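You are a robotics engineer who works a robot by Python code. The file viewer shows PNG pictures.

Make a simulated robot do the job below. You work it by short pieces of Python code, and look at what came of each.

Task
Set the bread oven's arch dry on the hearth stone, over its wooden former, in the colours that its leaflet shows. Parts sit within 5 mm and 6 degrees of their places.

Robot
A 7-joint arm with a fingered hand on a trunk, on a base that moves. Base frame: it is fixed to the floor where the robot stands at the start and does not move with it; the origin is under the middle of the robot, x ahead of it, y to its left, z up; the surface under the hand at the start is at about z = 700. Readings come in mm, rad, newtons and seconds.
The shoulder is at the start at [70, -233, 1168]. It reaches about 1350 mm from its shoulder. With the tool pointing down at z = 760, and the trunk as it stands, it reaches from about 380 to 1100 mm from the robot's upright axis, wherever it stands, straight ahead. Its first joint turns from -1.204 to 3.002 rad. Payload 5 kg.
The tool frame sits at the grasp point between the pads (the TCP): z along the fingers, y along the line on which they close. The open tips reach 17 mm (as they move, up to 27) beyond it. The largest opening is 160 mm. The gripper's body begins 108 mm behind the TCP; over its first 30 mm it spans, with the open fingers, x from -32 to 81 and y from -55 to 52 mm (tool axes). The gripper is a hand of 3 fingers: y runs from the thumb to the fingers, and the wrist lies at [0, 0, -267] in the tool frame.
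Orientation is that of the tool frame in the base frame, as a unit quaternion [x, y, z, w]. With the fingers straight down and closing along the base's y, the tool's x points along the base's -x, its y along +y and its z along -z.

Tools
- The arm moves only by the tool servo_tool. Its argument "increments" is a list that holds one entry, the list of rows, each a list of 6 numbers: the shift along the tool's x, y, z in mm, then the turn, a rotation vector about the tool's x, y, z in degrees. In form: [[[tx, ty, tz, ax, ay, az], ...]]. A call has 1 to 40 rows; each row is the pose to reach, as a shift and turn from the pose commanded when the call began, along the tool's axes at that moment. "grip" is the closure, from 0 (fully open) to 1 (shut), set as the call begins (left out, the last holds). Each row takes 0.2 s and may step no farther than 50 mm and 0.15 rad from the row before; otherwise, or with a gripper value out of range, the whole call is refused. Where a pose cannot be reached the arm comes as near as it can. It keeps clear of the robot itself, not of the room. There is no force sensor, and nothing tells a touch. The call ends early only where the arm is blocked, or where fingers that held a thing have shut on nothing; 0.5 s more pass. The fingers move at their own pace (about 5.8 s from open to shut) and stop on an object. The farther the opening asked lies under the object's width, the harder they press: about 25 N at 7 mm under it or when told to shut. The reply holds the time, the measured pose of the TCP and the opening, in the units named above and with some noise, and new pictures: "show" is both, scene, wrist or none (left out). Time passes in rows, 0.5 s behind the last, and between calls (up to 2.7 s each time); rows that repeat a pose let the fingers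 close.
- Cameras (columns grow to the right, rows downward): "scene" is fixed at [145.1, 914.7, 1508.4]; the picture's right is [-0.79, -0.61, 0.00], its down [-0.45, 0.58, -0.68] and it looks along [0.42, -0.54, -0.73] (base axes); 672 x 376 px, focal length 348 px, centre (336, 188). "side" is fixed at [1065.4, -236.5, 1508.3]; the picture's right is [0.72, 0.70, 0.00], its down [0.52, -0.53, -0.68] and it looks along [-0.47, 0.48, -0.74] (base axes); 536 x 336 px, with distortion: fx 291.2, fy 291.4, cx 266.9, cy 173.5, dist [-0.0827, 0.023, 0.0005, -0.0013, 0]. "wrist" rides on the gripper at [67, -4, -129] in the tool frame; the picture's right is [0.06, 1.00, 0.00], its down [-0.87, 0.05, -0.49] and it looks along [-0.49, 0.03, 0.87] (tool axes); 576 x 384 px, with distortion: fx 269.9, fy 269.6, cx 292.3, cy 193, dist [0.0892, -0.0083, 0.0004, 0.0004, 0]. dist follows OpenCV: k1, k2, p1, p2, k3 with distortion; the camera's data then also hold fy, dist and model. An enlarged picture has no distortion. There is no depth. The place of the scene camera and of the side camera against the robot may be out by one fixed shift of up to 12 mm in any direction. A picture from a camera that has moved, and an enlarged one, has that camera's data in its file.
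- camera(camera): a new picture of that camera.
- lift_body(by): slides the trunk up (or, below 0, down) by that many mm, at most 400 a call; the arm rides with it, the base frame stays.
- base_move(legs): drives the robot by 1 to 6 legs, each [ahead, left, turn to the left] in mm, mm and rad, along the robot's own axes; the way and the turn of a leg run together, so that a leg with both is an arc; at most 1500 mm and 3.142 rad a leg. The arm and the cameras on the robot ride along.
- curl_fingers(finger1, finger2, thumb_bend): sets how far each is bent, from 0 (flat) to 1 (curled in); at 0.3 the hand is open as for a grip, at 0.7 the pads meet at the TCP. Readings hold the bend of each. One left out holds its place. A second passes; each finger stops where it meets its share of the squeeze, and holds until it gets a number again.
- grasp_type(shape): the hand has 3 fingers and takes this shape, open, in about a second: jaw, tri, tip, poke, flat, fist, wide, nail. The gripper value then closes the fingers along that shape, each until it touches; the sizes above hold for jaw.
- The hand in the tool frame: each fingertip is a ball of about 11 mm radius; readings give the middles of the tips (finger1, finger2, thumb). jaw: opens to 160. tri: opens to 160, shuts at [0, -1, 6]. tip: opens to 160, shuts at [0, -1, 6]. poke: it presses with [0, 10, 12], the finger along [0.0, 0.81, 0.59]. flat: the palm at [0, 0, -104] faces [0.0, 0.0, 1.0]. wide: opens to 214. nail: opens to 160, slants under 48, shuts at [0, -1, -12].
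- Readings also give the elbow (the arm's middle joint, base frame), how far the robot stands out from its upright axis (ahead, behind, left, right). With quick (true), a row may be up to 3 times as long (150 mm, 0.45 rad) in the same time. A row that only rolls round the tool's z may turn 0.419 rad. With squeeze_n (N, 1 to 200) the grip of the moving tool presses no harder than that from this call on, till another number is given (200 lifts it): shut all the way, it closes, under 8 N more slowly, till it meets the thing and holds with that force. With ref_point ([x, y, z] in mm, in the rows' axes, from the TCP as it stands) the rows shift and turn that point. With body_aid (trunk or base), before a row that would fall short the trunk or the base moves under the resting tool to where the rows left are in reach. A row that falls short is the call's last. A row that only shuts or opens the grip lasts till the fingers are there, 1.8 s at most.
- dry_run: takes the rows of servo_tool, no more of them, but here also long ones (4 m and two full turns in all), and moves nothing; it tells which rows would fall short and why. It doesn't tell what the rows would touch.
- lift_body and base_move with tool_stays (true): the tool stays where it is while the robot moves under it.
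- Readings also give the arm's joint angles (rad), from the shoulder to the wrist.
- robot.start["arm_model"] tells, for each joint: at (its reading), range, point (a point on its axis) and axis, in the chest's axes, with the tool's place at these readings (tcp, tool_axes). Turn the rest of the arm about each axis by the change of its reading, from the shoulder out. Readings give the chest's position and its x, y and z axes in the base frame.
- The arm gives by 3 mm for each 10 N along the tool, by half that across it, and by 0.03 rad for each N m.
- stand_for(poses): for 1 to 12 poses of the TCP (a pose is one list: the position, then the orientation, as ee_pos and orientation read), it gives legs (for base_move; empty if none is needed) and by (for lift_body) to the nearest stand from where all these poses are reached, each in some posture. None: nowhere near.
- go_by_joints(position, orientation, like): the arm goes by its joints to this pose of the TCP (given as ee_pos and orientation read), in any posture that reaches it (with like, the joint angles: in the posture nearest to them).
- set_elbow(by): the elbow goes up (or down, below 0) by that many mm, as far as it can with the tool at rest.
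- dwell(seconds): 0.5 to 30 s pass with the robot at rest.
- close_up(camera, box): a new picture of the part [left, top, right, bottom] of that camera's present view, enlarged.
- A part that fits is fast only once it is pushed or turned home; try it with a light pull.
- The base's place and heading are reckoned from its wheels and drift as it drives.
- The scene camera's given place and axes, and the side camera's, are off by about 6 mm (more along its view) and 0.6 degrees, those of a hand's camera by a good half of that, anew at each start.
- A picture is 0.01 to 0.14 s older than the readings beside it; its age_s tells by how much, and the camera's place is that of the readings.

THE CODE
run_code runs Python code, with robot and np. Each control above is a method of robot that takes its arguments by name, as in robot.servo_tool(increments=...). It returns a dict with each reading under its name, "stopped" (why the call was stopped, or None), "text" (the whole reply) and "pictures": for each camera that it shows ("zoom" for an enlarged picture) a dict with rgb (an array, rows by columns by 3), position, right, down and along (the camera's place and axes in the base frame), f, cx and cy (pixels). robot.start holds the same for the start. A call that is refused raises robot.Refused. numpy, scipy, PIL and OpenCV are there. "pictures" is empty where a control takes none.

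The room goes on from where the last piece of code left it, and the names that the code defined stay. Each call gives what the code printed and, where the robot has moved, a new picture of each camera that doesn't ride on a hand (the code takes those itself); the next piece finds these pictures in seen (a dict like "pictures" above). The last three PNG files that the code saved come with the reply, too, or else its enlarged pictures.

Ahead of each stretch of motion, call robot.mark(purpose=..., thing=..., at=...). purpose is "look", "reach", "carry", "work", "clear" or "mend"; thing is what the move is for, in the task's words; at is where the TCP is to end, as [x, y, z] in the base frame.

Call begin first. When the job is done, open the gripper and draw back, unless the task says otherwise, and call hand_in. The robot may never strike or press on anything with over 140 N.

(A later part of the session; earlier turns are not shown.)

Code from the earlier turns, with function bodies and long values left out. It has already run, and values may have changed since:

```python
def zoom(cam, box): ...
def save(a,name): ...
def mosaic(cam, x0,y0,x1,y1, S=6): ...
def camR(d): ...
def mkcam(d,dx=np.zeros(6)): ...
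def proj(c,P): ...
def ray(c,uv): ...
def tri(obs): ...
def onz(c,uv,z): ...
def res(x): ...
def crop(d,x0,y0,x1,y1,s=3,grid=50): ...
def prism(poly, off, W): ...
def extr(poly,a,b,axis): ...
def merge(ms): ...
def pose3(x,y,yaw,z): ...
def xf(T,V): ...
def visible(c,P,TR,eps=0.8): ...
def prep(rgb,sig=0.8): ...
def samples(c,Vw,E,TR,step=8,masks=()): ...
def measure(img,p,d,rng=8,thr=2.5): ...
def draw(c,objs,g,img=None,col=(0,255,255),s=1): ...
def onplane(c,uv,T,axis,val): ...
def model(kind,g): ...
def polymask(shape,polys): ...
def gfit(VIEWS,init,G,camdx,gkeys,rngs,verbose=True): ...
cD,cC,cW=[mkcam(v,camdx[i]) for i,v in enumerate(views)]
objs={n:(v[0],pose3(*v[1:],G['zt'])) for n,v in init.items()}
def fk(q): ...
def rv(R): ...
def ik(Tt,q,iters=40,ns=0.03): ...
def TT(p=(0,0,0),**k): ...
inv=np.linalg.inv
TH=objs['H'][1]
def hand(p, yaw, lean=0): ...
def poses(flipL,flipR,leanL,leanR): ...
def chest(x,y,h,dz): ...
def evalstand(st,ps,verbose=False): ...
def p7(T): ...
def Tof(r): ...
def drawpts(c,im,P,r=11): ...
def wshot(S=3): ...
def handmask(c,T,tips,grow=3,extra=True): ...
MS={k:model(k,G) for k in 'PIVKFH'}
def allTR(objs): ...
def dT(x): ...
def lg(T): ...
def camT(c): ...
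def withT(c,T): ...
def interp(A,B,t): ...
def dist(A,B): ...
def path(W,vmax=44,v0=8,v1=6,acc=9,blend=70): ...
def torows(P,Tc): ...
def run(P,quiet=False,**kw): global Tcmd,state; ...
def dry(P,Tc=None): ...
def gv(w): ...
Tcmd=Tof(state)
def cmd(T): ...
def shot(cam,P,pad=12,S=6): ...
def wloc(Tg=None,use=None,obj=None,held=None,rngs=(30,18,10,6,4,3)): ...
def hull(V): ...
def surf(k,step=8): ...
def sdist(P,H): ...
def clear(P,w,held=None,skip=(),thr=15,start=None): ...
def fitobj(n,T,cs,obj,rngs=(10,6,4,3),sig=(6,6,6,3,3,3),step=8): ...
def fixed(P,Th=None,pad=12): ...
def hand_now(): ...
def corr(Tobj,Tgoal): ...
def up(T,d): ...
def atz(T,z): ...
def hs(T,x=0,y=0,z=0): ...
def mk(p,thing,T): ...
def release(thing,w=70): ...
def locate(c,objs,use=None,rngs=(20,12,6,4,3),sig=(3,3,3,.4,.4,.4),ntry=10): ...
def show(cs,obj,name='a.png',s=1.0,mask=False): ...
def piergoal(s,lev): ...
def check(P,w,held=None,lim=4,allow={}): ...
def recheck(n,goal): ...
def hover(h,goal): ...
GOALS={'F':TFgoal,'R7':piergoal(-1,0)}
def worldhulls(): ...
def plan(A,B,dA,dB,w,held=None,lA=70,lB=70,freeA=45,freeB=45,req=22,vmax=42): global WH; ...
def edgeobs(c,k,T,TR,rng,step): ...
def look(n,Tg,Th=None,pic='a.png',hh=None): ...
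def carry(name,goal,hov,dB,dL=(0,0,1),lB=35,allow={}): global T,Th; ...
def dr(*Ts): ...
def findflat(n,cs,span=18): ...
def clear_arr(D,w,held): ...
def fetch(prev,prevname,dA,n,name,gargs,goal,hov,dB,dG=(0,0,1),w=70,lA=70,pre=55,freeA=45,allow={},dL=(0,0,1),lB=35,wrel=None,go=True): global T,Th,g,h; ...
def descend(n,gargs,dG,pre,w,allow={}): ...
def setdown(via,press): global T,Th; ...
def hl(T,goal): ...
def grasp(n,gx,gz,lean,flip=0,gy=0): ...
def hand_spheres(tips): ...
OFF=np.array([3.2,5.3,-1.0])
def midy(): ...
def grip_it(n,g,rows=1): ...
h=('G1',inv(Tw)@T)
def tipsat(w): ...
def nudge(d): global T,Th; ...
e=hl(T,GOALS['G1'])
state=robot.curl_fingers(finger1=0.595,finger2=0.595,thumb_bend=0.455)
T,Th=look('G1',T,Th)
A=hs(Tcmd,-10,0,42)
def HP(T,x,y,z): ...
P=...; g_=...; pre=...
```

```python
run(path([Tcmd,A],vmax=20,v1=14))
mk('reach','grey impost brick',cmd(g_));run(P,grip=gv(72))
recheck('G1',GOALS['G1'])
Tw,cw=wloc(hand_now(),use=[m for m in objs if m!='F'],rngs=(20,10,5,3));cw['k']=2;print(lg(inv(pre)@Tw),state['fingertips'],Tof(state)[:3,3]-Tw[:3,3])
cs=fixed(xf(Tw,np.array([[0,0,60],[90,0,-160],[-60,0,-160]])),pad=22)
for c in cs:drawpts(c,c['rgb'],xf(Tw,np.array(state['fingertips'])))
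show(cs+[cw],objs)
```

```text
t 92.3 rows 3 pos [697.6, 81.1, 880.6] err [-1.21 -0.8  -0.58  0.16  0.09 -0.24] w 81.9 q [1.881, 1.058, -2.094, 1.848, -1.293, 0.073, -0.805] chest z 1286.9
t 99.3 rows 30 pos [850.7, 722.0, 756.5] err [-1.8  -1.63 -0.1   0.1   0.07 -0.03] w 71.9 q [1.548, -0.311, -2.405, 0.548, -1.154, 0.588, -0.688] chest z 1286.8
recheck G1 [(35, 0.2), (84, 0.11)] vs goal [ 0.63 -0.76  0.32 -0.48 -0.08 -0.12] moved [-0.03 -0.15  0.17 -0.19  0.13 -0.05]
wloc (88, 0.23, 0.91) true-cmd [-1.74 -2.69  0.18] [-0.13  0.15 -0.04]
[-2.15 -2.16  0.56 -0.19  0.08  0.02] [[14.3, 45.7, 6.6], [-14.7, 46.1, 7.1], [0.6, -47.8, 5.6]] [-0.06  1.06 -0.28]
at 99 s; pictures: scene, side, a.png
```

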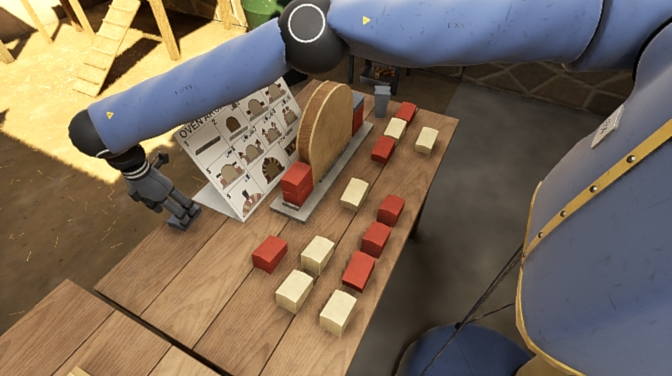

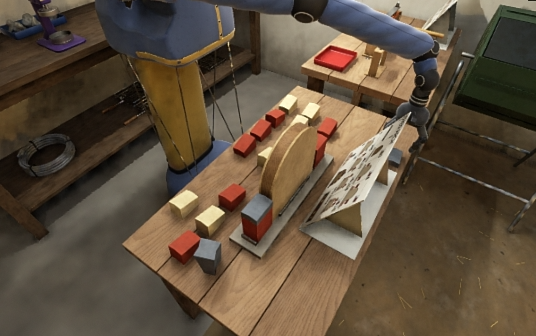

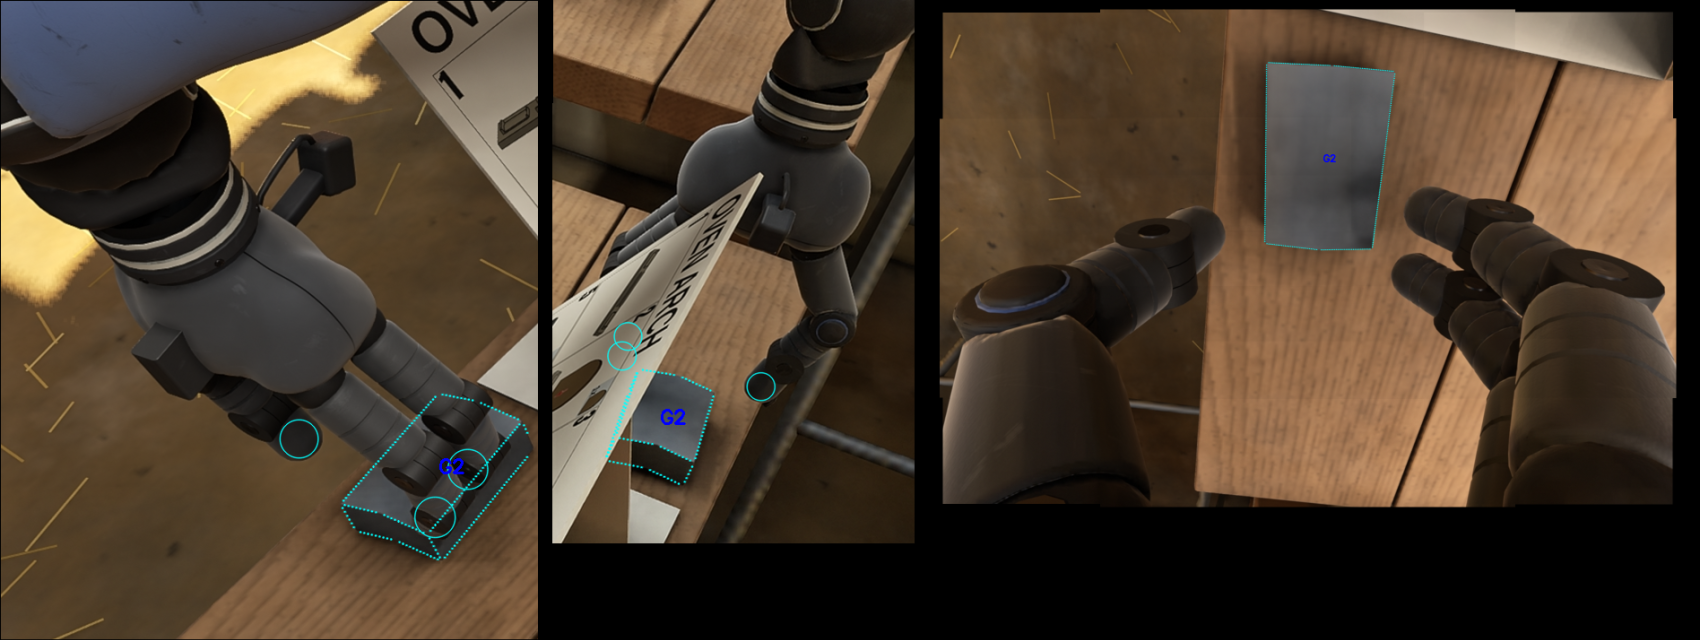

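```python
g=grasp('G2',10,15.5,7);d=Tcmd[:3,3]-Tw[:3,3]-OFF
run(path([Tcmd,TT(d)@cmd(hs(g,6,0,16)),TT(d)@cmd(g)],vmax=14,v0=6,v1=4,blend=10))
h=grip_it('G2',g);GOALS['G2']=up(piergoal(1,2),0.3);gp=GOALS['G2']@inv(h[1])
P=path([Tcmd,hs(Tcmd,25,8,55),cmd(HP(interp(g,gp,.7),410,-70,165)),cmd(hs(gp,35,0,55)),cmd(hs(gp,5,0,12))],blend=[30,80,30],vmax=38)
check(P,52,h,allow={('held','table'):-1,('hand','table'):0});print(clear(P,52,h,thr=40))
mk('carry','grey impost brick',cmd(gp));run(P)
T,Th=hover(h,GOALS['G2'])
```

```text
t 100.8 rows 5 pos [851.9, 703.4, 721.7] err [-1.99 -2.49 -0.22  0.08  0.23 -0.13] w 71.9 q [1.497, -0.284, -2.356, 0.524, -1.164, 0.518, -0.733] chest z 1286.8
wloc (124, 0.25, 0.85) true-cmd [-1.87 -3.32  0.46] [-0.3   0.22  0.03]
hand vs plan [ 0.59  0.31 -0.21 -0.29  0.23 -0.06] meas-true [-0.12  0.82 -0.68]
t 102.9 rows 1 pos [853.2, 705.4, 721.9] err [-0.69 -0.49 -0.02  0.08  0.23 -0.13] w 48.8 q [1.497, -0.286, -2.358, 0.52, -1.164, 0.52, -0.735] chest z 1286.8
in hand [(132, 0.07)] [ 0.    0.37  1.05 -0.22 -0.14  0.09] mid -0.40000000000000213 -0.039060256587958975
17 {('hand', 'table'): (8.3, 0), ('held', 'table'): (5.1, 0), ('hand', 'leaf'): (14.6, 1), ('held', 'F'): (7.7, 16), ('held', 'R10'): (12.1, 16)} every row is in reach
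{('hand', 'table'): (8.3, 0), ('hand', 'leaf'): (14.6, 1), ('held', 'table'): (5.1, 0), ('held', 'leaf'): (18.8, 0), ('held', 'R10'): (12.1, 16), ('held', 'F'): (7.7, 16), ('hand', 'R10'): (16.4, 16), ('hand', 'F'): (32.4, 16)}
t 107.4 rows 17 pos [640.5, 462.3, 853.6] err [-2.27 -1.7   0.69 -0.16  0.04 -0.41] w 48.8 q [1.84, 0.349, -2.121, 1.834, -1.204, 0.119, -0.133] chest z 1286.7
wloc (284, 0.2, 0.86) true-cmd [-3.44 -2.66 -0.04] [-0.14  0.1  -0.09]
G2 [(50, 0.36), (33, 0.2), (112, 0.23), (259, 0.14)] meas-true [1.14 1.13 0.62]
vs goal [ 7.59 -0.11 10.87  0.04  0.27 -0.15] slip [ 0.16  0.08 -0.23 -0.08  0.18 -0.05]
at 107 s; pictures: scene, side, a.png
```

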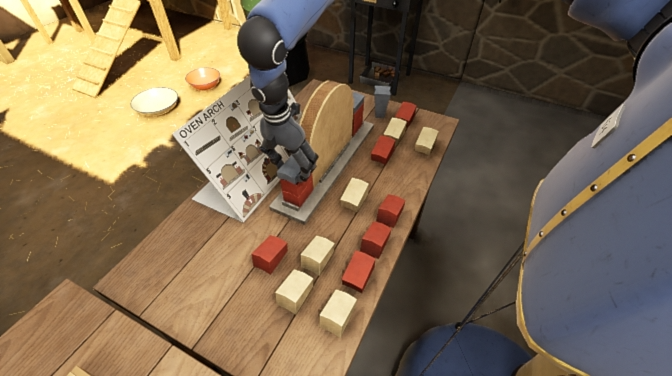

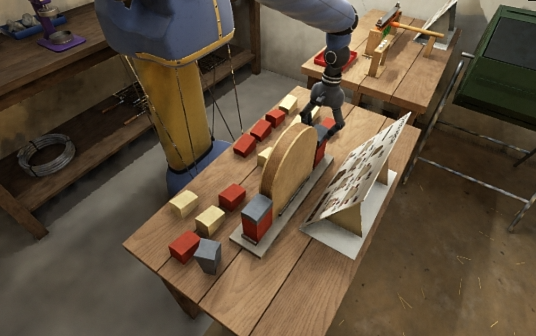

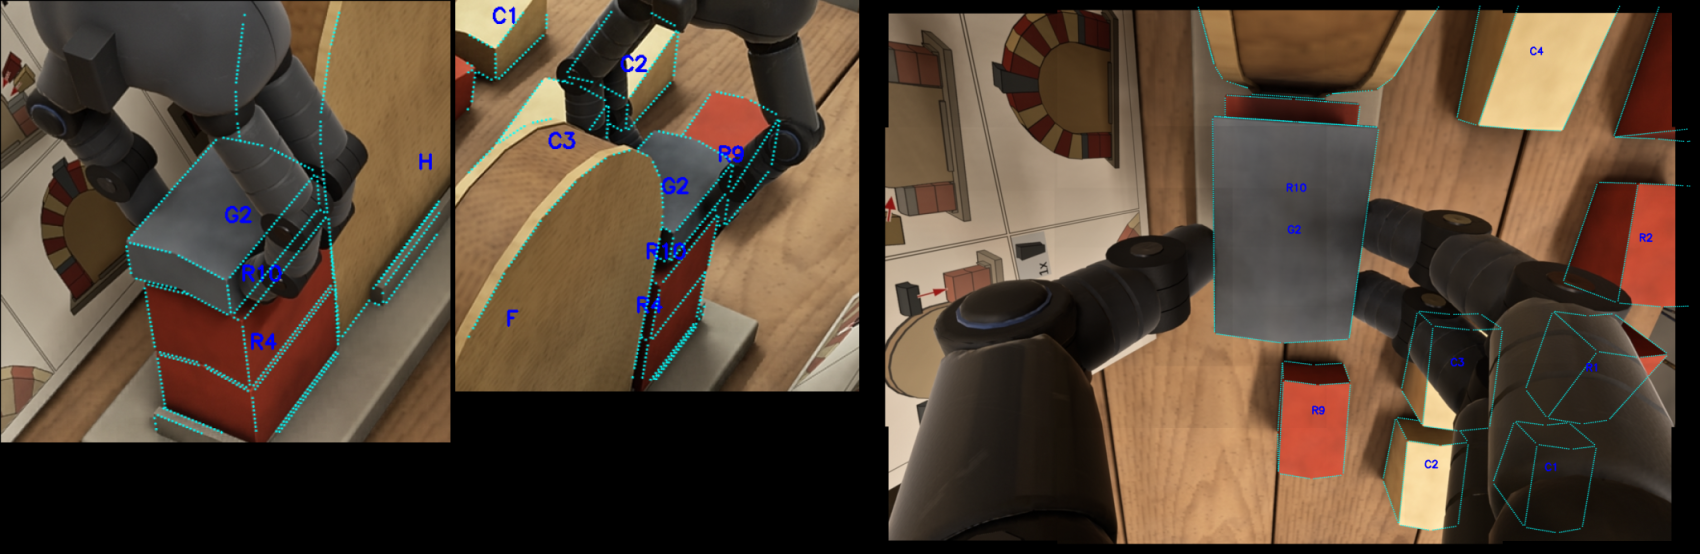

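```python
setdown([(0,0,4)],(0,0,-.8))
AL=180/13;ZS=144.2;RM=181.7
def vgoal(s,k): return TH@TT([0,0,ZS],z=0 if s>0 else 180)@TT(y=-k*AL)@TT([RM,0,0.6])
sv=dict(objs)
LEAN={1:[4,10,18,26,32,38],-1:[4,10,18,26,32,38]}
GA={}
order=[(1,0),(1,1),(-1,0),(-1,1),(-1,2),(-1,3),(1,2),(1,3),(1,4),(1,5),(-1,4),(-1,5)]
seq={1:['C1','R9','C2','R2','C3','R3'],-1:['C6','R5','C4','R1','C5','R6']}
for s,k in order:
    n=seq[s][k];ga=GA[n]=(6+k*0.8,25.5,s*LEAN[s][k]);g_=grasp(n,*ga);h_=(n,inv(g_)@objs[n][1]);gp_=vgoal(s,k)@inv(h_[1])
    print(n,s,k,clear([cmd(g_)],70,start=cmd(up(g_,60)),thr=20))
    print('    ',clear([cmd(gp_)],70,h_,start=cmd(hs(gp_,5*s,0,20)),thr=25))
    print('    ',dr(up(TT(-OFF)@Tcmd,100),up(g_,100),g_,up(g_,100),up(gp_,60),gp_))
    objs[n]=('V',vgoal(s,k))
objs.update(sv)
```

```text
t 108.5 rows 4 pos [642.4, 455.1, 842.8] err [-1.65 -1.31  1.52 -0.43  0.04 -0.47] w 48.8 q [1.829, 0.361, -2.129, 1.834, -1.197, 0.103, -0.143] chest z 1286.7
wloc (277, 0.2, 0.84) true-cmd [-2.89 -4.1   1.48] [-0.35  0.12 -0.26]
G2 [(49, 0.48), (30, 0.16), (111, 0.52), (248, 0.12)] meas-true [ 1.19  2.69 -0.38]
vs goal [-1.28 -0.29  0.86 -0.06  0.38 -0.08] slip [ 0.09  0.03 -0.21 -0.07  0.08  0.06]
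C1 1 0 {('hand', 'C1'): (8.0, 0), ('hand', 'table'): (13.3, 0), ('hand', 'C2'): (15.6, 0)}
     {('held', 'G2'): (-0.3, 0), ('held', 'F'): (0.9, 0), ('hand', 'G2'): (16.3, 0), ('hand', 'F'): (24.0, 0), ('held', 'R10'): (24.1, 0)}
     ok
R9 1 1 {('hand', 'C3'): (8.3, 0), ('hand', 'R9'): (8.0, 0), ('hand', 'C2'): (10.7, 0), ('hand', 'table'): (11.7, 0)}
     {('held', 'C1'): (0.6, 0), ('held', 'F'): (0.3, 0), ('hand', 'C1'): (15.1, 0), ('hand', 'F'): (24.7, 0)}
     ok
C6 -1 0 {('hand', 'C6'): (8.0, 0), ('hand', 'C5'): (12.8, 0), ('hand', 'table'): (13.3, 0)}
     {('held', 'G1'): (0.3, 0), ('held', 'F'): (0.8, 0), ('hand', 'G1'): (17.1, 0), ('hand', 'F'): (23.9, 0), ('held', 'R8'): (24.1, 0)}
     ok
R5 -1 1 {('hand', 'R5'): (8.0, 0), ('hand', 'table'): (11.7, 0)}
     {('held', 'C6'): (0.6, 0), ('held', 'F'): (0.2, 0), ('hand', 'C6'): (15.1, 0), ('hand', 'F'): (24.6, 0)}
     ok
C4 -1 2 {('hand', 'C4'): (8.0, 0), ('hand', 'table'): (9.7, 0), ('hand', 'R3'): (15.5, 0)}
     {('hand', 'R5'): (13.2, 0), ('held', 'R5'): (0.6, 0), ('held', 'F'): (0.1, 0)}
     ok
R1 -1 3 {('hand', 'R1'): (8.0, 0), ('hand', 'table'): (7.8, 0), ('hand', 'C3'): (19.2, 0)}
     {('hand', 'C4'): (11.3, 0), ('held', 'C4'): (0.6, 0), ('held', 'F'): (-0.0, 0)}
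     ok
C2 1 2 {('hand', 'C2'): (8.0, 0), ('hand', 'table'): (9.7, 0)}
     {('hand', 'R9'): (13.2, 0), ('held', 'R9'): (0.6, 0), ('held', 'F'): (0.2, 0)}
     ok
R2 1 3 {('hand', 'R2'): (8.0, 0), ('hand', 'table'): (7.8, 0)}
     {('hand', 'C2'): (11.3, 0), ('held', 'C2'): (0.6, 0), ('held', 'F'): (0.0, 0)}
     ok
C3 1 4 {('hand', 'C3'): (8.0, 0), ('hand', 'table'): (6.5, 0)}
     {('hand', 'R2'): (10.0, 0), ('held', 'R2'): (0.6, 0), ('held', 'F'): (-0.0, 0)}
     ok
R3 1 5 {('hand', 'R3'): (8.0, 0), ('hand', 'table'): (5.2, 0)}
     {('hand', 'C3'): (8.7, 0), ('held', 'C3'): (0.6, 0), ('held', 'F'): (-0.1, 0)}
     ok
C5 -1 4 {('hand', 'C5'): (8.0, 0), ('hand', 'table'): (6.5, 0)}
     {('hand', 'R1'): (10.0, 0), ('held', 'R1'): (0.6, 0), ('held', 'F'): (-0.1, 0)}
     ok
R6 -1 5 {('hand', 'R6'): (8.0, 0), ('hand', 'K'): (1.1, 0), ('hand', 'table'): (5.2, 0)}
     {('hand', 'C5'): (8.7, 0), ('hand', 'R3'): (15.3, 0), ('held', 'C5'): (0.6, 0), ('held', 'F'): (-0.2, 0), ('held', 'R3'): (23.7, 0)}
     ok
at 109 s; pictures: scene, side, a.png
```

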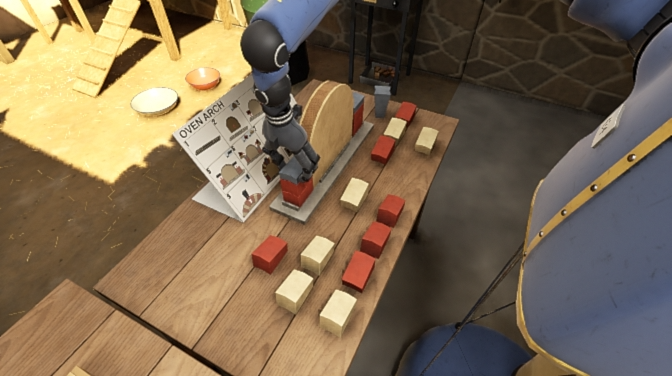

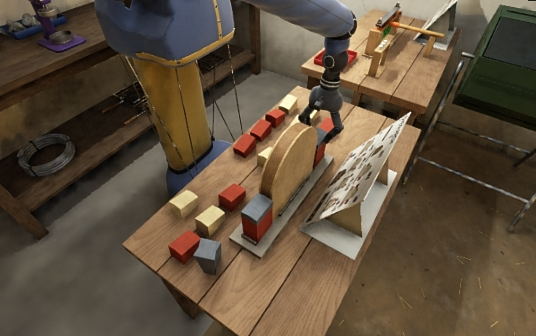

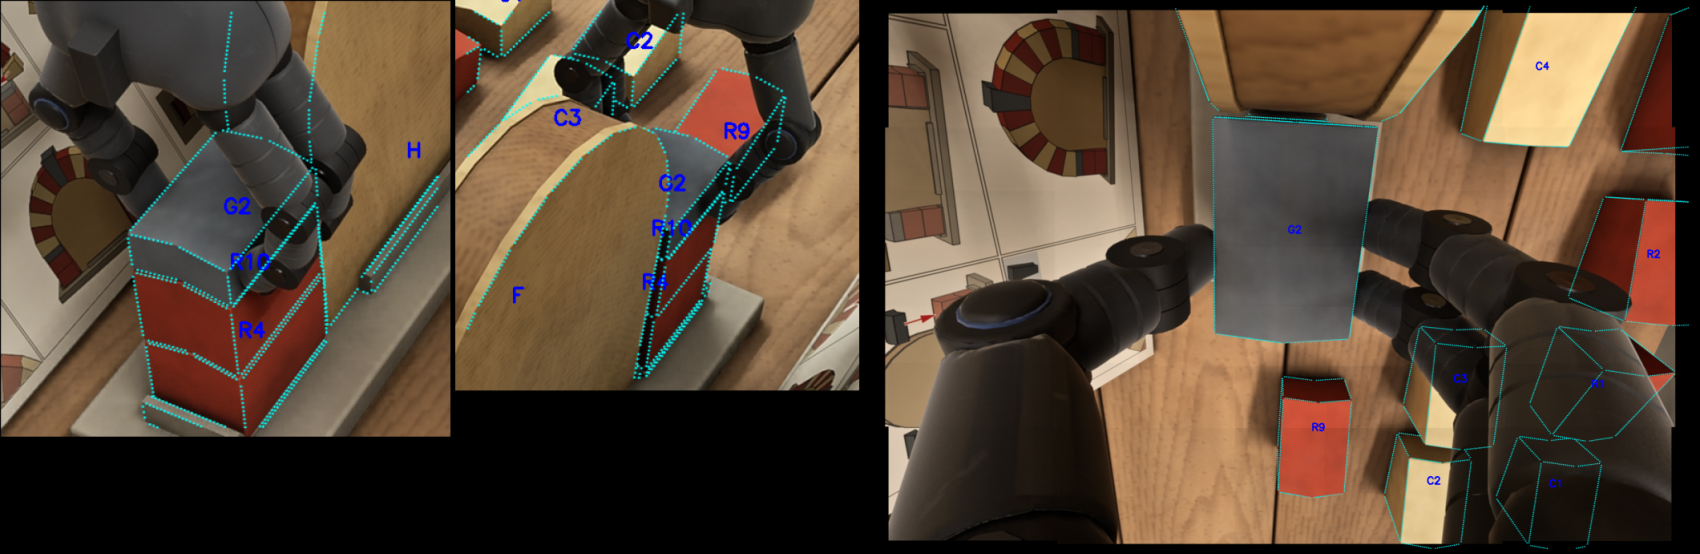

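```python
def un(s,k):
    a=np.radians(k*AL);return np.array([s*np.cos(a),0,np.sin(a)]),np.array([-s*np.sin(a),0,np.cos(a)])
def nm(n): return {'G':'grey impost brick','C':'cream wedge brick','R':'red wedge brick','K':'grey keystone'}[n[0]]
def vfetch(s,k,go=True,**kw):
    global cur
    n=seq[s][k];u,nv=un(s,k);prev=h[0]
    dA=kw.pop('dA',None)
    if dA is None:
        p=xf(inv(TH),objs[prev][1][:3,3])[0]-[0,0,ZS-40];dA=p/np.linalg.norm(p)*0.6+[0,0,1];dA[1]=0
    if go:cur=(s,k)
    fetch(prev,nm(prev),dA,n,nm(n),GA[n],vgoal(s,k),tuple(5*u+8*nv),nv+0.8*u,go=go,**kw)
    if go:vrep(T)
def vrep(T,sk=None):
    s,k=sk or cur;e=lg(inv(vgoal(s,k))@T)
    top=xf(inv(vgoal(s,k+1))@T,MS['V'][0][[2,3,10,11]])[:,2]+0.6
    print('radial,side,normal',e[:3],'roll,pitch,yaw',e[3:],'top bed (out,in,out,in)',top)
def vset(du=0,dn=-0.8,dy=0):
    u,nv=un(*cur);y=np.array([0,dy,0]);setdown([(du+.7)*u+2.5*nv+y],du*u+dn*nv+y);vrep(T)
OFF=np.array([3.2,4.2,-0.8])
vfetch(1,0)
```

```text
plan [  5. -15.  10.   0.   0.   0.] 451
15 {('hand', 'R10'): (9.5, 0), ('hand', 'G2'): (8.1, 1)} every row is in reach
descent {('hand', 'C1'): (8.0, 0), ('hand', 'table'): (13.3, 0)} ok
t 109.7 rows 1 pos [642.6, 455.2, 842.8] err [-1.45 -1.21  1.52  0.01  0.58 -0.27] w 68.9 q [1.827, 0.367, -2.128, 1.833, -1.192, 0.108, -0.15] chest z 1286.7
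t 113.1 rows 15 pos [339.2, 658.8, 788.4] err [ 0.15 -3.89  2.07 -0.32  0.09 -0.29] w 69.0 q [1.672, -0.084, -1.993, 2.032, -1.204, -0.059, 0.517] chest z 1288.6
recheck G2 [(24, 0.28), (36, 0.14)] vs goal [-1.61 -0.43 -0.03 -0.43 -0.12 -0.12] moved [-0.33 -0.14 -0.89 -0.37 -0.5  -0.05]
wloc (246, 0.32, 0.8) true-cmd [-3.13 -3.28  1.89] [-0.24 -0.01 -0.22]
target [(142, 0.09)] [ 0.02 -0.   -0.14 -0.    0.01  0.03]
t 114.5 rows 5 pos [338.1, 660.2, 729.0] err [-0.87 -1.57 -1.24 -0.32  0.09 -0.29] w 69.0 q [1.606, -0.103, -2.061, 1.979, -1.168, -0.126, 0.482] chest z 1285.7
wloc (204, 0.45, 0.72) true-cmd [-3.8  -2.07  0.01] [-0.52  0.12 -0.25]
hand vs plan [-1.45  0.44  1.78 -0.23  0.48  0.23] meas-true [ 2.93  0.5  -1.25]
t 115.9 rows 1 pos [338.4, 660.3, 728.9] err [-0.57 -1.47 -1.34 -0.25  0.18 -0.29] w 48.3 q [1.606, -0.103, -2.061, 1.977, -1.168, -0.126, 0.482] chest z 1285.9
in hand [(145, 0.1)] [-0.41 -0.01  0.32 -0.03  0.56 -0.19] mid -0.4499999999999993 -0.5898535832030234
plan [10. 10. 10. 70. 20.  0.] 480
16 {('held', 'table'): (5.5, 0), ('held', 'F'): (6.4, 15), ('held', 'G2'): (8.3, 15)} every row is in reach
t 119.7 rows 16 pos [641.3, 460.8, 880.9] err [-1.21 -0.15 -1.11  0.18  0.29 -0.09] w 48.3 q [1.861, 0.414, -2.079, 1.869, -1.196, 0.136, -0.154] chest z 1286.8
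wloc (266, 0.22, 0.84) true-cmd [-1.77 -3.31  0.3 ] [ 0.07  0.31 -0.09]
C1 [(71, 0.19), (55, 0.2), (96, 0.26), (254, 0.16)] meas-true [ 0.48  3.21 -1.7 ]
vs goal [ 5.84 -1.36  7.55  0.12 -0.51  0.06] slip [ 0.23  0.13 -0.23 -0.14 -0.37  0.15]
radial,side,normal [ 5.84 -1.36  7.55] roll,pitch,yaw [ 0.12 -0.51  0.06] top bed (out,in,out,in) [6.23 5.53 6.35 5.65]
at 120 s; pictures: scene, side, a.png
```

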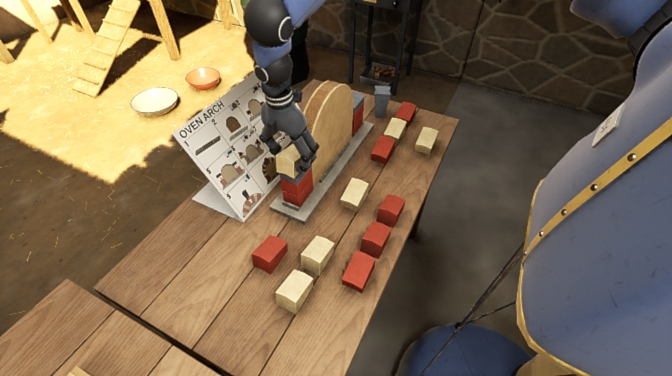

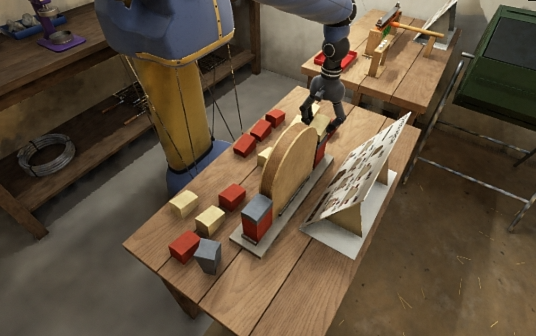

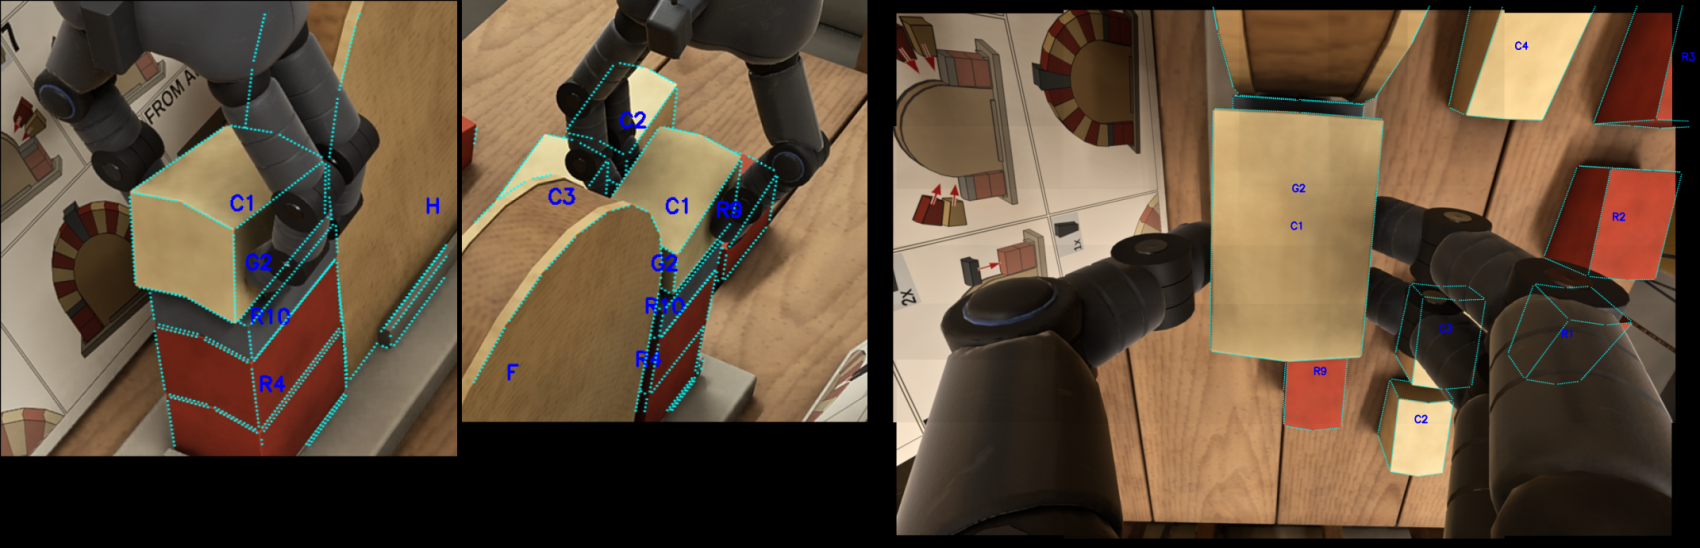

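```python
vset(du=0.6,dy=-0.2)
```

```text
t 120.7 rows 3 pos [641.2, 454.1, 874.7] err [-1.04 -1.74  1.1   0.18  0.29 -0.1 ] w 48.3 q [1.854, 0.417, -2.084, 1.874, -1.196, 0.12, -0.154] chest z 1286.8
wloc (242, 0.19, 0.88) true-cmd [-2.84 -4.15  1.64] [ 0.22  0.27 -0.01]
C1 [(69, 0.21), (53, 0.12), (96, 0.3), (230, 0.13)] meas-true [ 1.76  2.42 -0.89]
vs goal [-0.05  1.02  0.68 -0.16  0.04  0.09] slip [-0.14  0.03  0.1  -0.09  0.16  0.  ]
radial,side,normal [-0.05  1.02  0.68] roll,pitch,yaw [-0.16  0.04  0.09] top bed (out,in,out,in) [0.66 0.73 0.53 0.6 ]
at 121 s; pictures: scene, side, a.png
```

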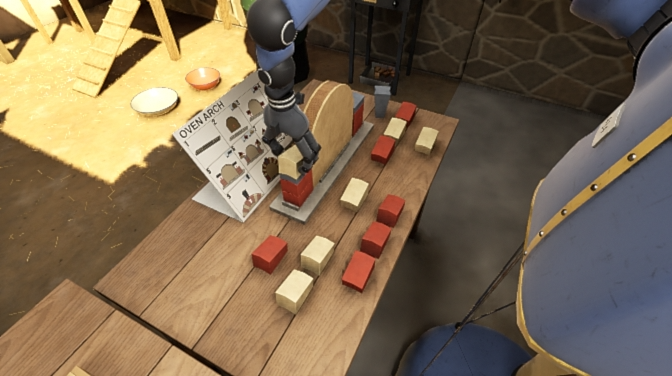

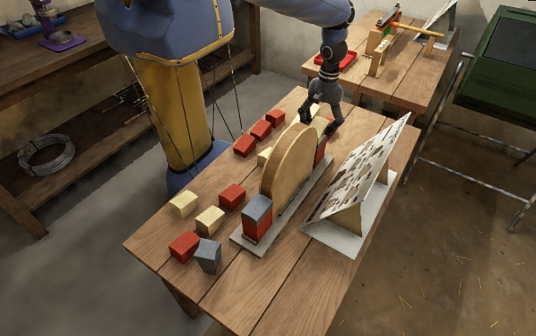

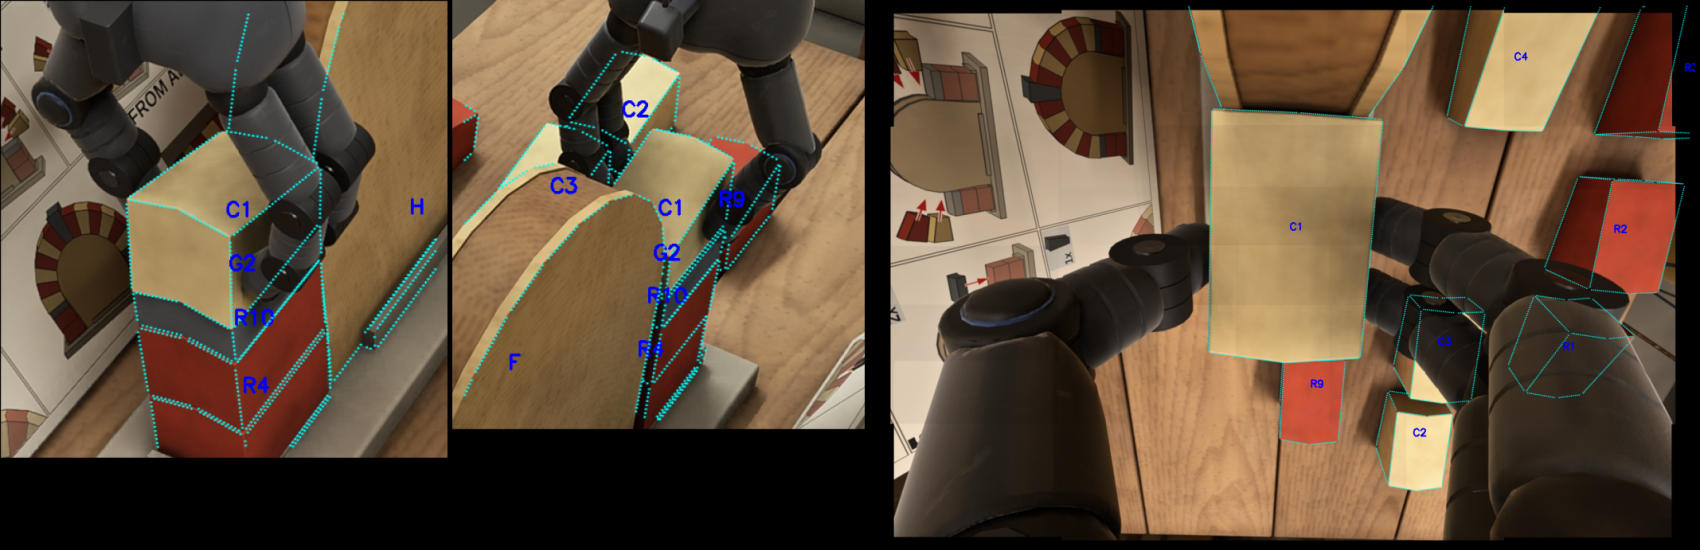

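```python
vfetch(1,1);vrep(objs['C1'][1],(1,0))
```

```text
plan [ 30.  10. -10.   0.  40.   0.] 339
13 {('hand', 'C1'): (7.9, 0)} every row is in reach
descent {('hand', 'R9'): (8.0, 0), ('hand', 'C3'): (8.3, 0), ('hand', 'table'): (11.7, 0), ('hand', 'C2'): (10.7, 0)} ok
t 121.9 rows 1 pos [640.8, 453.4, 875.6] err [-1.44 -2.44  2.    0.18  0.29 -0.1 ] w 69.3 q [1.854, 0.417, -2.086, 1.876, -1.196, 0.12, -0.154] chest z 1286.8
t 124.9 rows 13 pos [569.7, 648.4, 787.6] err [-2.14 -0.4   1.35  0.11  0.39  0.2 ] w 69.5 q [1.749, -0.021, -2.128, 1.646, -1.175, 0.152, 0.061] chest z 1286.2
recheck C1 [(104, 0.22), (52, 0.08)] vs goal [ 0.09  1.17  0.11 -1.37  0.23  0.16] moved [ 0.14  0.15 -0.56 -1.21  0.2   0.08]
wloc (232, 0.32, 0.85) true-cmd [-4.24 -1.92  1.98] [0.06 0.46 0.2 ]
target [(140, 0.12)] [ 0.11 -0.01 -0.32  0.   -0.01 -0.08]
t 126.1 rows 5 pos [571.0, 645.4, 730.8] err [-1.88 -1.12  0.72  0.11  0.39  0.2 ] w 69.5 q [1.682, -0.037, -2.176, 1.599, -1.133, 0.106, 0.045] chest z 1285.8
wloc (196, 0.48, 0.79) true-cmd [-3.97 -3.28  1.07] [0.23 0.51 0.18]
hand vs plan [ 1.21 -0.02  1.13 -0.42 -0.32 -0.26] meas-true [ 2.08  2.16 -0.35]
t 127.7 rows 1 pos [570.9, 645.2, 730.4] err [-1.98 -1.32  0.32  0.12  0.22  0.21] w 48.8 q [1.682, -0.037, -2.176, 1.602, -1.131, 0.105, 0.045] chest z 1285.8
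in hand [(145, 0.19)] [ 0.48 -0.54  0.7   0.07 -0.24 -0.1 ] mid -1.1499999999999986 -0.7438482478778496
plan [  0.   0. -20.   0. 150.   0.] 426
15 {('hand', 'table'): (14.7, 0), ('hand', 'C3'): (12.6, 0), ('held', 'table'): (4.7, 0), ('held', 'F'): (6.2, 14), ('held', 'C1'): (8.0, 14)} every row is in reach
t 131.2 rows 15 pos [644.6, 442.0, 927.9] err [-0.86 -2.68  0.45  0.09  0.06 -0.24] w 48.8 q [1.948, 0.525, -2.098, 1.932, -1.086, 0.204, -0.199] chest z 1286.7
wloc (184, 0.16, 0.93) true-cmd [-2.06 -4.54  0.94] [ 0.04  0.12 -0.15]
R9 [(78, 0.19), (68, 0.18), (94, 0.17), (168, 0.12)] meas-true [ 1.33  2.18 -1.18]
vs goal [ 4.25 -0.81  9.15 -0.02 -0.19  0.07] slip [-0.2   0.06  0.15  0.01 -0.07  0.22]
radial,side,normal [ 4.25 -0.81  9.15] roll,pitch,yaw [-0.02 -0.19  0.07] top bed (out,in,out,in) [7.97 7.73 7.97 7.72]
radial,side,normal [0.06 1.14 0.23] roll,pitch,yaw [-1.13  0.2   0.15] top bed (out,in,out,in) [ 0.49  0.79 -0.5  -0.2 ]
at 131 s; pictures: scene, side, a.png
```

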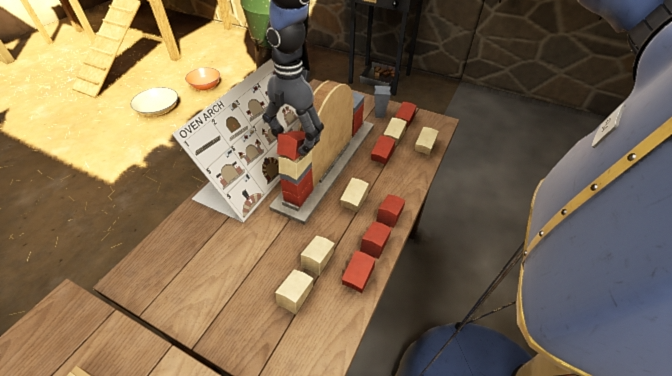

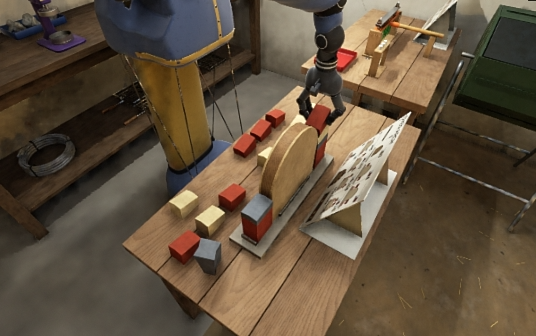

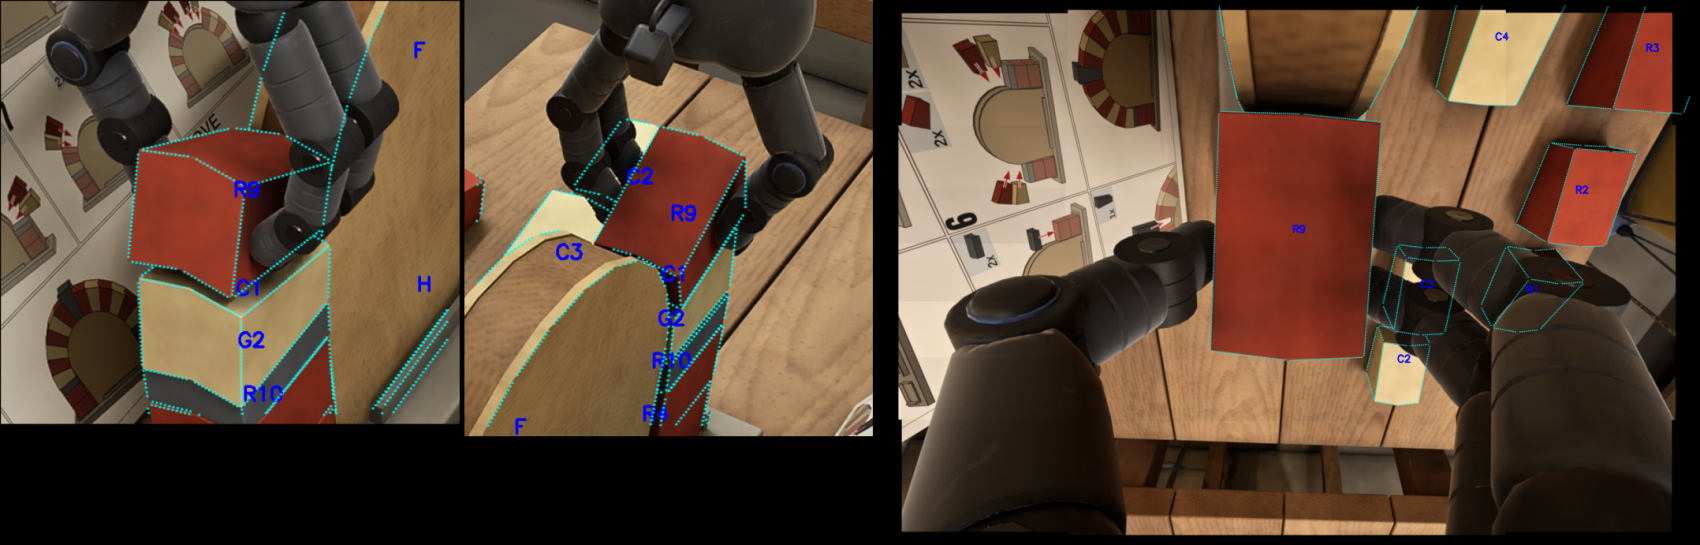

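```python
vset(du=0.6,dy=0)
```

```text
t 132.1 rows 3 pos [644.3, 441.3, 919.7] err [-0.58 -2.18  2.79  0.21 -0.03 -0.34] w 48.8 q [1.934, 0.527, -2.101, 1.932, -1.08, 0.188, -0.201] chest z 1286.8
wloc (189, 0.17, 0.92) true-cmd [-2.42 -4.47  2.1 ] [ 0.19  0.05 -0.1 ]
R9 [(78, 0.28), (57, 0.16), (94, 0.19), (176, 0.13)] meas-true [ 1.95  2.4  -0.02]
vs goal [0.95 0.35 0.61 0.   0.28 0.15] slip [-0.18  0.12  0.11  0.11  0.37  0.06]
radial,side,normal [1.07 0.35 0.36] roll,pitch,yaw [0.04 0.28 0.14] top bed (out,in,out,in) [-0.21  0.21 -0.14  0.28]
at 132 s; pictures: scene, side, a.png
```

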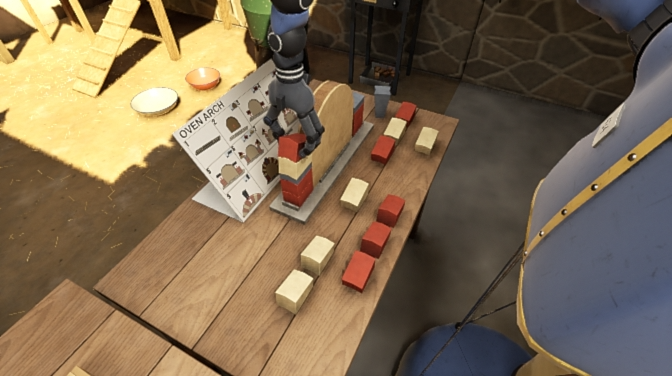

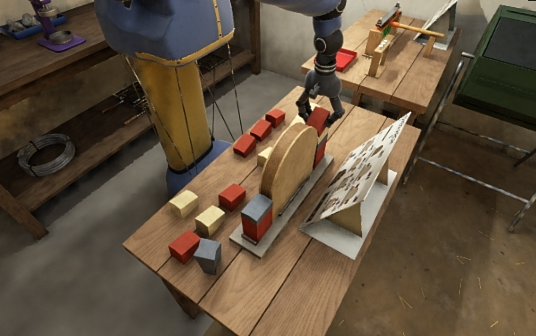

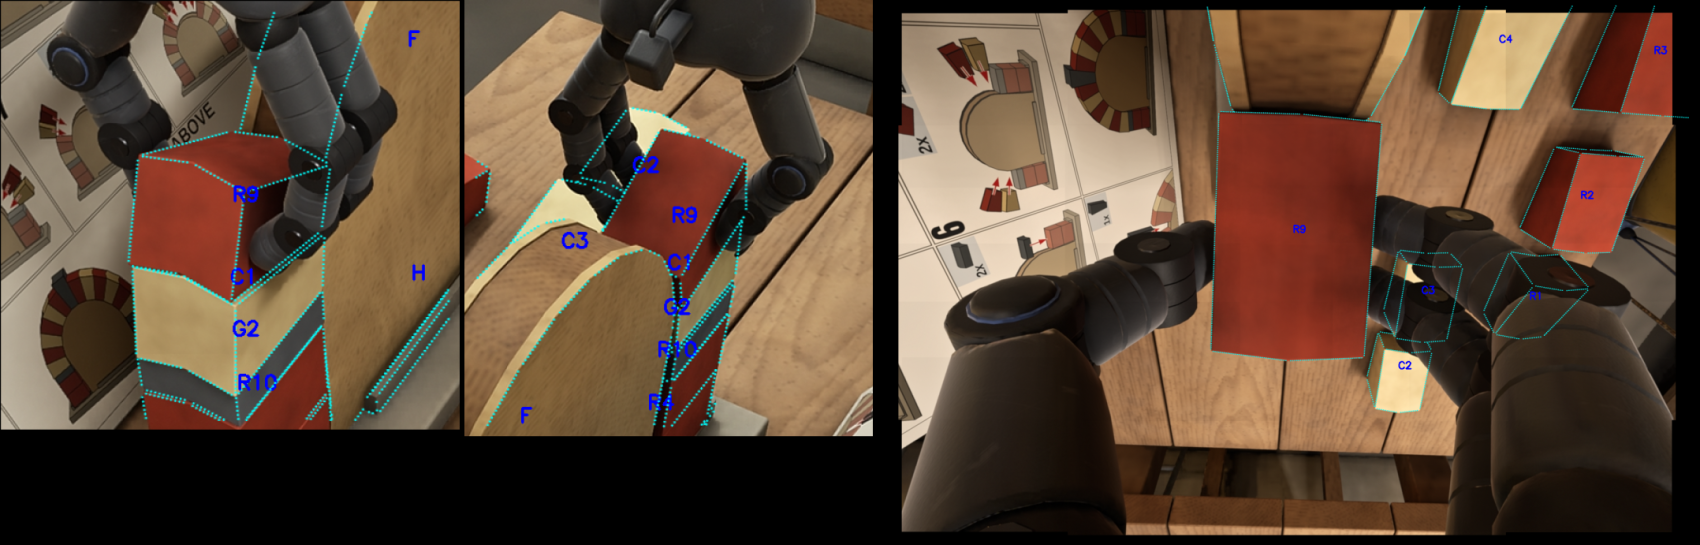

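```python
for ln_ in(10,26,32,38,44):
    for gx in(6,12,18):
        g_=grasp('R6',gx,26,-ln_);d_=np.tan(np.radians(ln_));print(ln_,gx,clear([cmd(g_)],66,start=cmd(hs(g_,-60*d_,0,60))))
vfetch(-1,0);vrep(objs['R9'][1],(1,1))
```

```text
10 6 {('hand', 'R6'): (6.0, 0), ('hand', 'K'): (-7.6, 0), ('hand', 'table'): (12.2, 0)}
10 12 {('hand', 'R6'): (6.0, 0), ('hand', 'K'): (-5.5, 0), ('hand', 'table'): (12.2, 0)}
10 18 {('hand', 'R6'): (6.0, 0), ('hand', 'K'): (-3.4, 0), ('hand', 'table'): (12.2, 0)}
26 6 {('hand', 'R6'): (6.0, 0), ('hand', 'K'): (0.3, 0), ('hand', 'table'): (8.3, 0)}
26 12 {('hand', 'R6'): (6.0, 0), ('hand', 'K'): (2.4, 0), ('hand', 'table'): (8.3, 0)}
26 18 {('hand', 'R6'): (6.0, 0), ('hand', 'K'): (4.5, 0), ('hand', 'table'): (8.3, 0)}
32 6 {('hand', 'R6'): (6.0, 0), ('hand', 'K'): (2.8, 0), ('hand', 'table'): (7.0, 0)}
32 12 {('hand', 'R6'): (6.0, 0), ('hand', 'K'): (4.9, 0), ('hand', 'table'): (7.0, 0)}
32 18 {('hand', 'R6'): (6.0, 0), ('hand', 'K'): (7.0, 0), ('hand', 'table'): (7.0, 0)}
38 6 {('hand', 'R6'): (6.0, 0), ('hand', 'K'): (5.2, 0), ('hand', 'table'): (5.7, 0)}
38 12 {('hand', 'R6'): (6.0, 0), ('hand', 'K'): (7.3, 0), ('hand', 'table'): (5.7, 0)}
38 18 {('hand', 'R6'): (6.0, 0), ('hand', 'table'): (5.7, 0), ('hand', 'K'): (9.4, 0)}
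44 6 {('hand', 'R6'): (6.0, 0), ('hand', 'table'): (4.6, 0), ('hand', 'K'): (7.6, 0)}
44 12 {('hand', 'R6'): (6.0, 0), ('hand', 'table'): (4.6, 0), ('hand', 'K'): (9.7, 0)}
44 18 {('hand', 'R6'): (6.0, 0), ('hand', 'table'): (4.6, 0), ('hand', 'K'): (13.0, 0)}
plan [  0.  60.   0.  30. 160.   0.] 731
21 {('hand', 'R9'): (6.5, 2)} every row is in reach
descent {('hand', 'C6'): (8.0, 0), ('hand', 'table'): (13.3, 0), ('hand', 'C5'): (12.8, 0)} ok
t 133.3 rows 1 pos [644.8, 441.3, 919.2] err [-0.08 -2.18  2.29  0.21 -0.03 -0.34] w 69.5 q [1.934, 0.527, -2.103, 1.93, -1.08, 0.19, -0.201] chest z 1286.7
t 138.0 rows 21 pos [578.3, 1.7, 786.2] err [-2.82 -1.23 -0.13 -0.12  0.27 -0.08] w 69.6 q [1.838, 1.316, -2.208, 2.004, -1.162, -0.044, -0.925] chest z 1285.2
recheck R9 [(99, 0.26), (65, 0.2)] vs goal [ 1.01  0.21  0.3  -0.06  0.27  0.22] moved [-0.06 -0.15 -0.06 -0.1  -0.01  0.07]
wloc (551, 0.36, 0.83) true-cmd [-4.7  -6.43 -1.73] [-0.2   0.31  0.23]
target [(162, 0.11)] [-0.18  0.06 -0.02 -0.01  0.18  0.04]
t 139.4 rows 5 pos [580.4, 1.9, 733.4] err [-2.22 -3.27 -0.46 -0.12  0.27 -0.08] w 69.6 q [1.689, 1.286, -2.161, 1.95, -1.079, -0.087, -0.953] chest z 1286.3
wloc (375, 0.37, 0.82) true-cmd [-2.7  -6.32 -0.85] [-0.25  0.34  0.22]
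hand vs plan [ 0.2  -1.99 -0.89 -0.4   0.18 -0.2 ] meas-true [0.48 3.05 0.39]
t 140.8 rows 1 pos [580.3, 1.9, 733.0] err [-2.32 -3.27 -0.86 -0.12  0.27 -0.08] w 49.0 q [1.688, 1.286, -2.161, 1.95, -1.079, -0.087, -0.955] chest z 1286.2
in hand [(157, 0.11)] [-0.62  1.74  0.75  0.09  0.11  0.18] mid 0.05000000000000071 0.0078160774241951
plan [10. 20.  0. 80. 20.  0.] 337
13 {('held', 'table'): (6.3, 0), ('held', 'F'): (6.4, 12), ('held', 'G1'): (8.2, 12)} every row is in reach
t 143.8 rows 13 pos [713.7, 77.5, 884.0] err [-1.53 -1.83 -0.27 -0.09  0.14  0.17] w 48.7 q [1.888, 1.066, -2.101, 1.792, -1.26, 0.143, -0.867] chest z 1286.4
wloc (257, 0.4, 0.77) true-cmd [-3.29 -4.61  1.11] [0.04 0.03 0.18]
C6 [(52, 0.3), (64, 0.12), (103, 0.19), (235, 0.21)] meas-true [ 1.19  2.68 -1.36]
vs goal [ 5.68  0.22  8.29  0.05 -0.43  0.05] slip [ 0.31 -0.1  -0.    0.19 -0.46 -0.14]
radial,side,normal [5.68 0.22 8.29] roll,pitch,yaw [ 0.05 -0.43  0.05] top bed (out,in,out,in) [6.95 6.37 7.01 6.43]
radial,side,normal [1.02 0.23 0.32] roll,pitch,yaw [-0.04  0.28  0.2 ] top bed (out,in,out,in) [-0.21  0.2  -0.2   0.21]
at 144 s; pictures: scene, side, a.png
```

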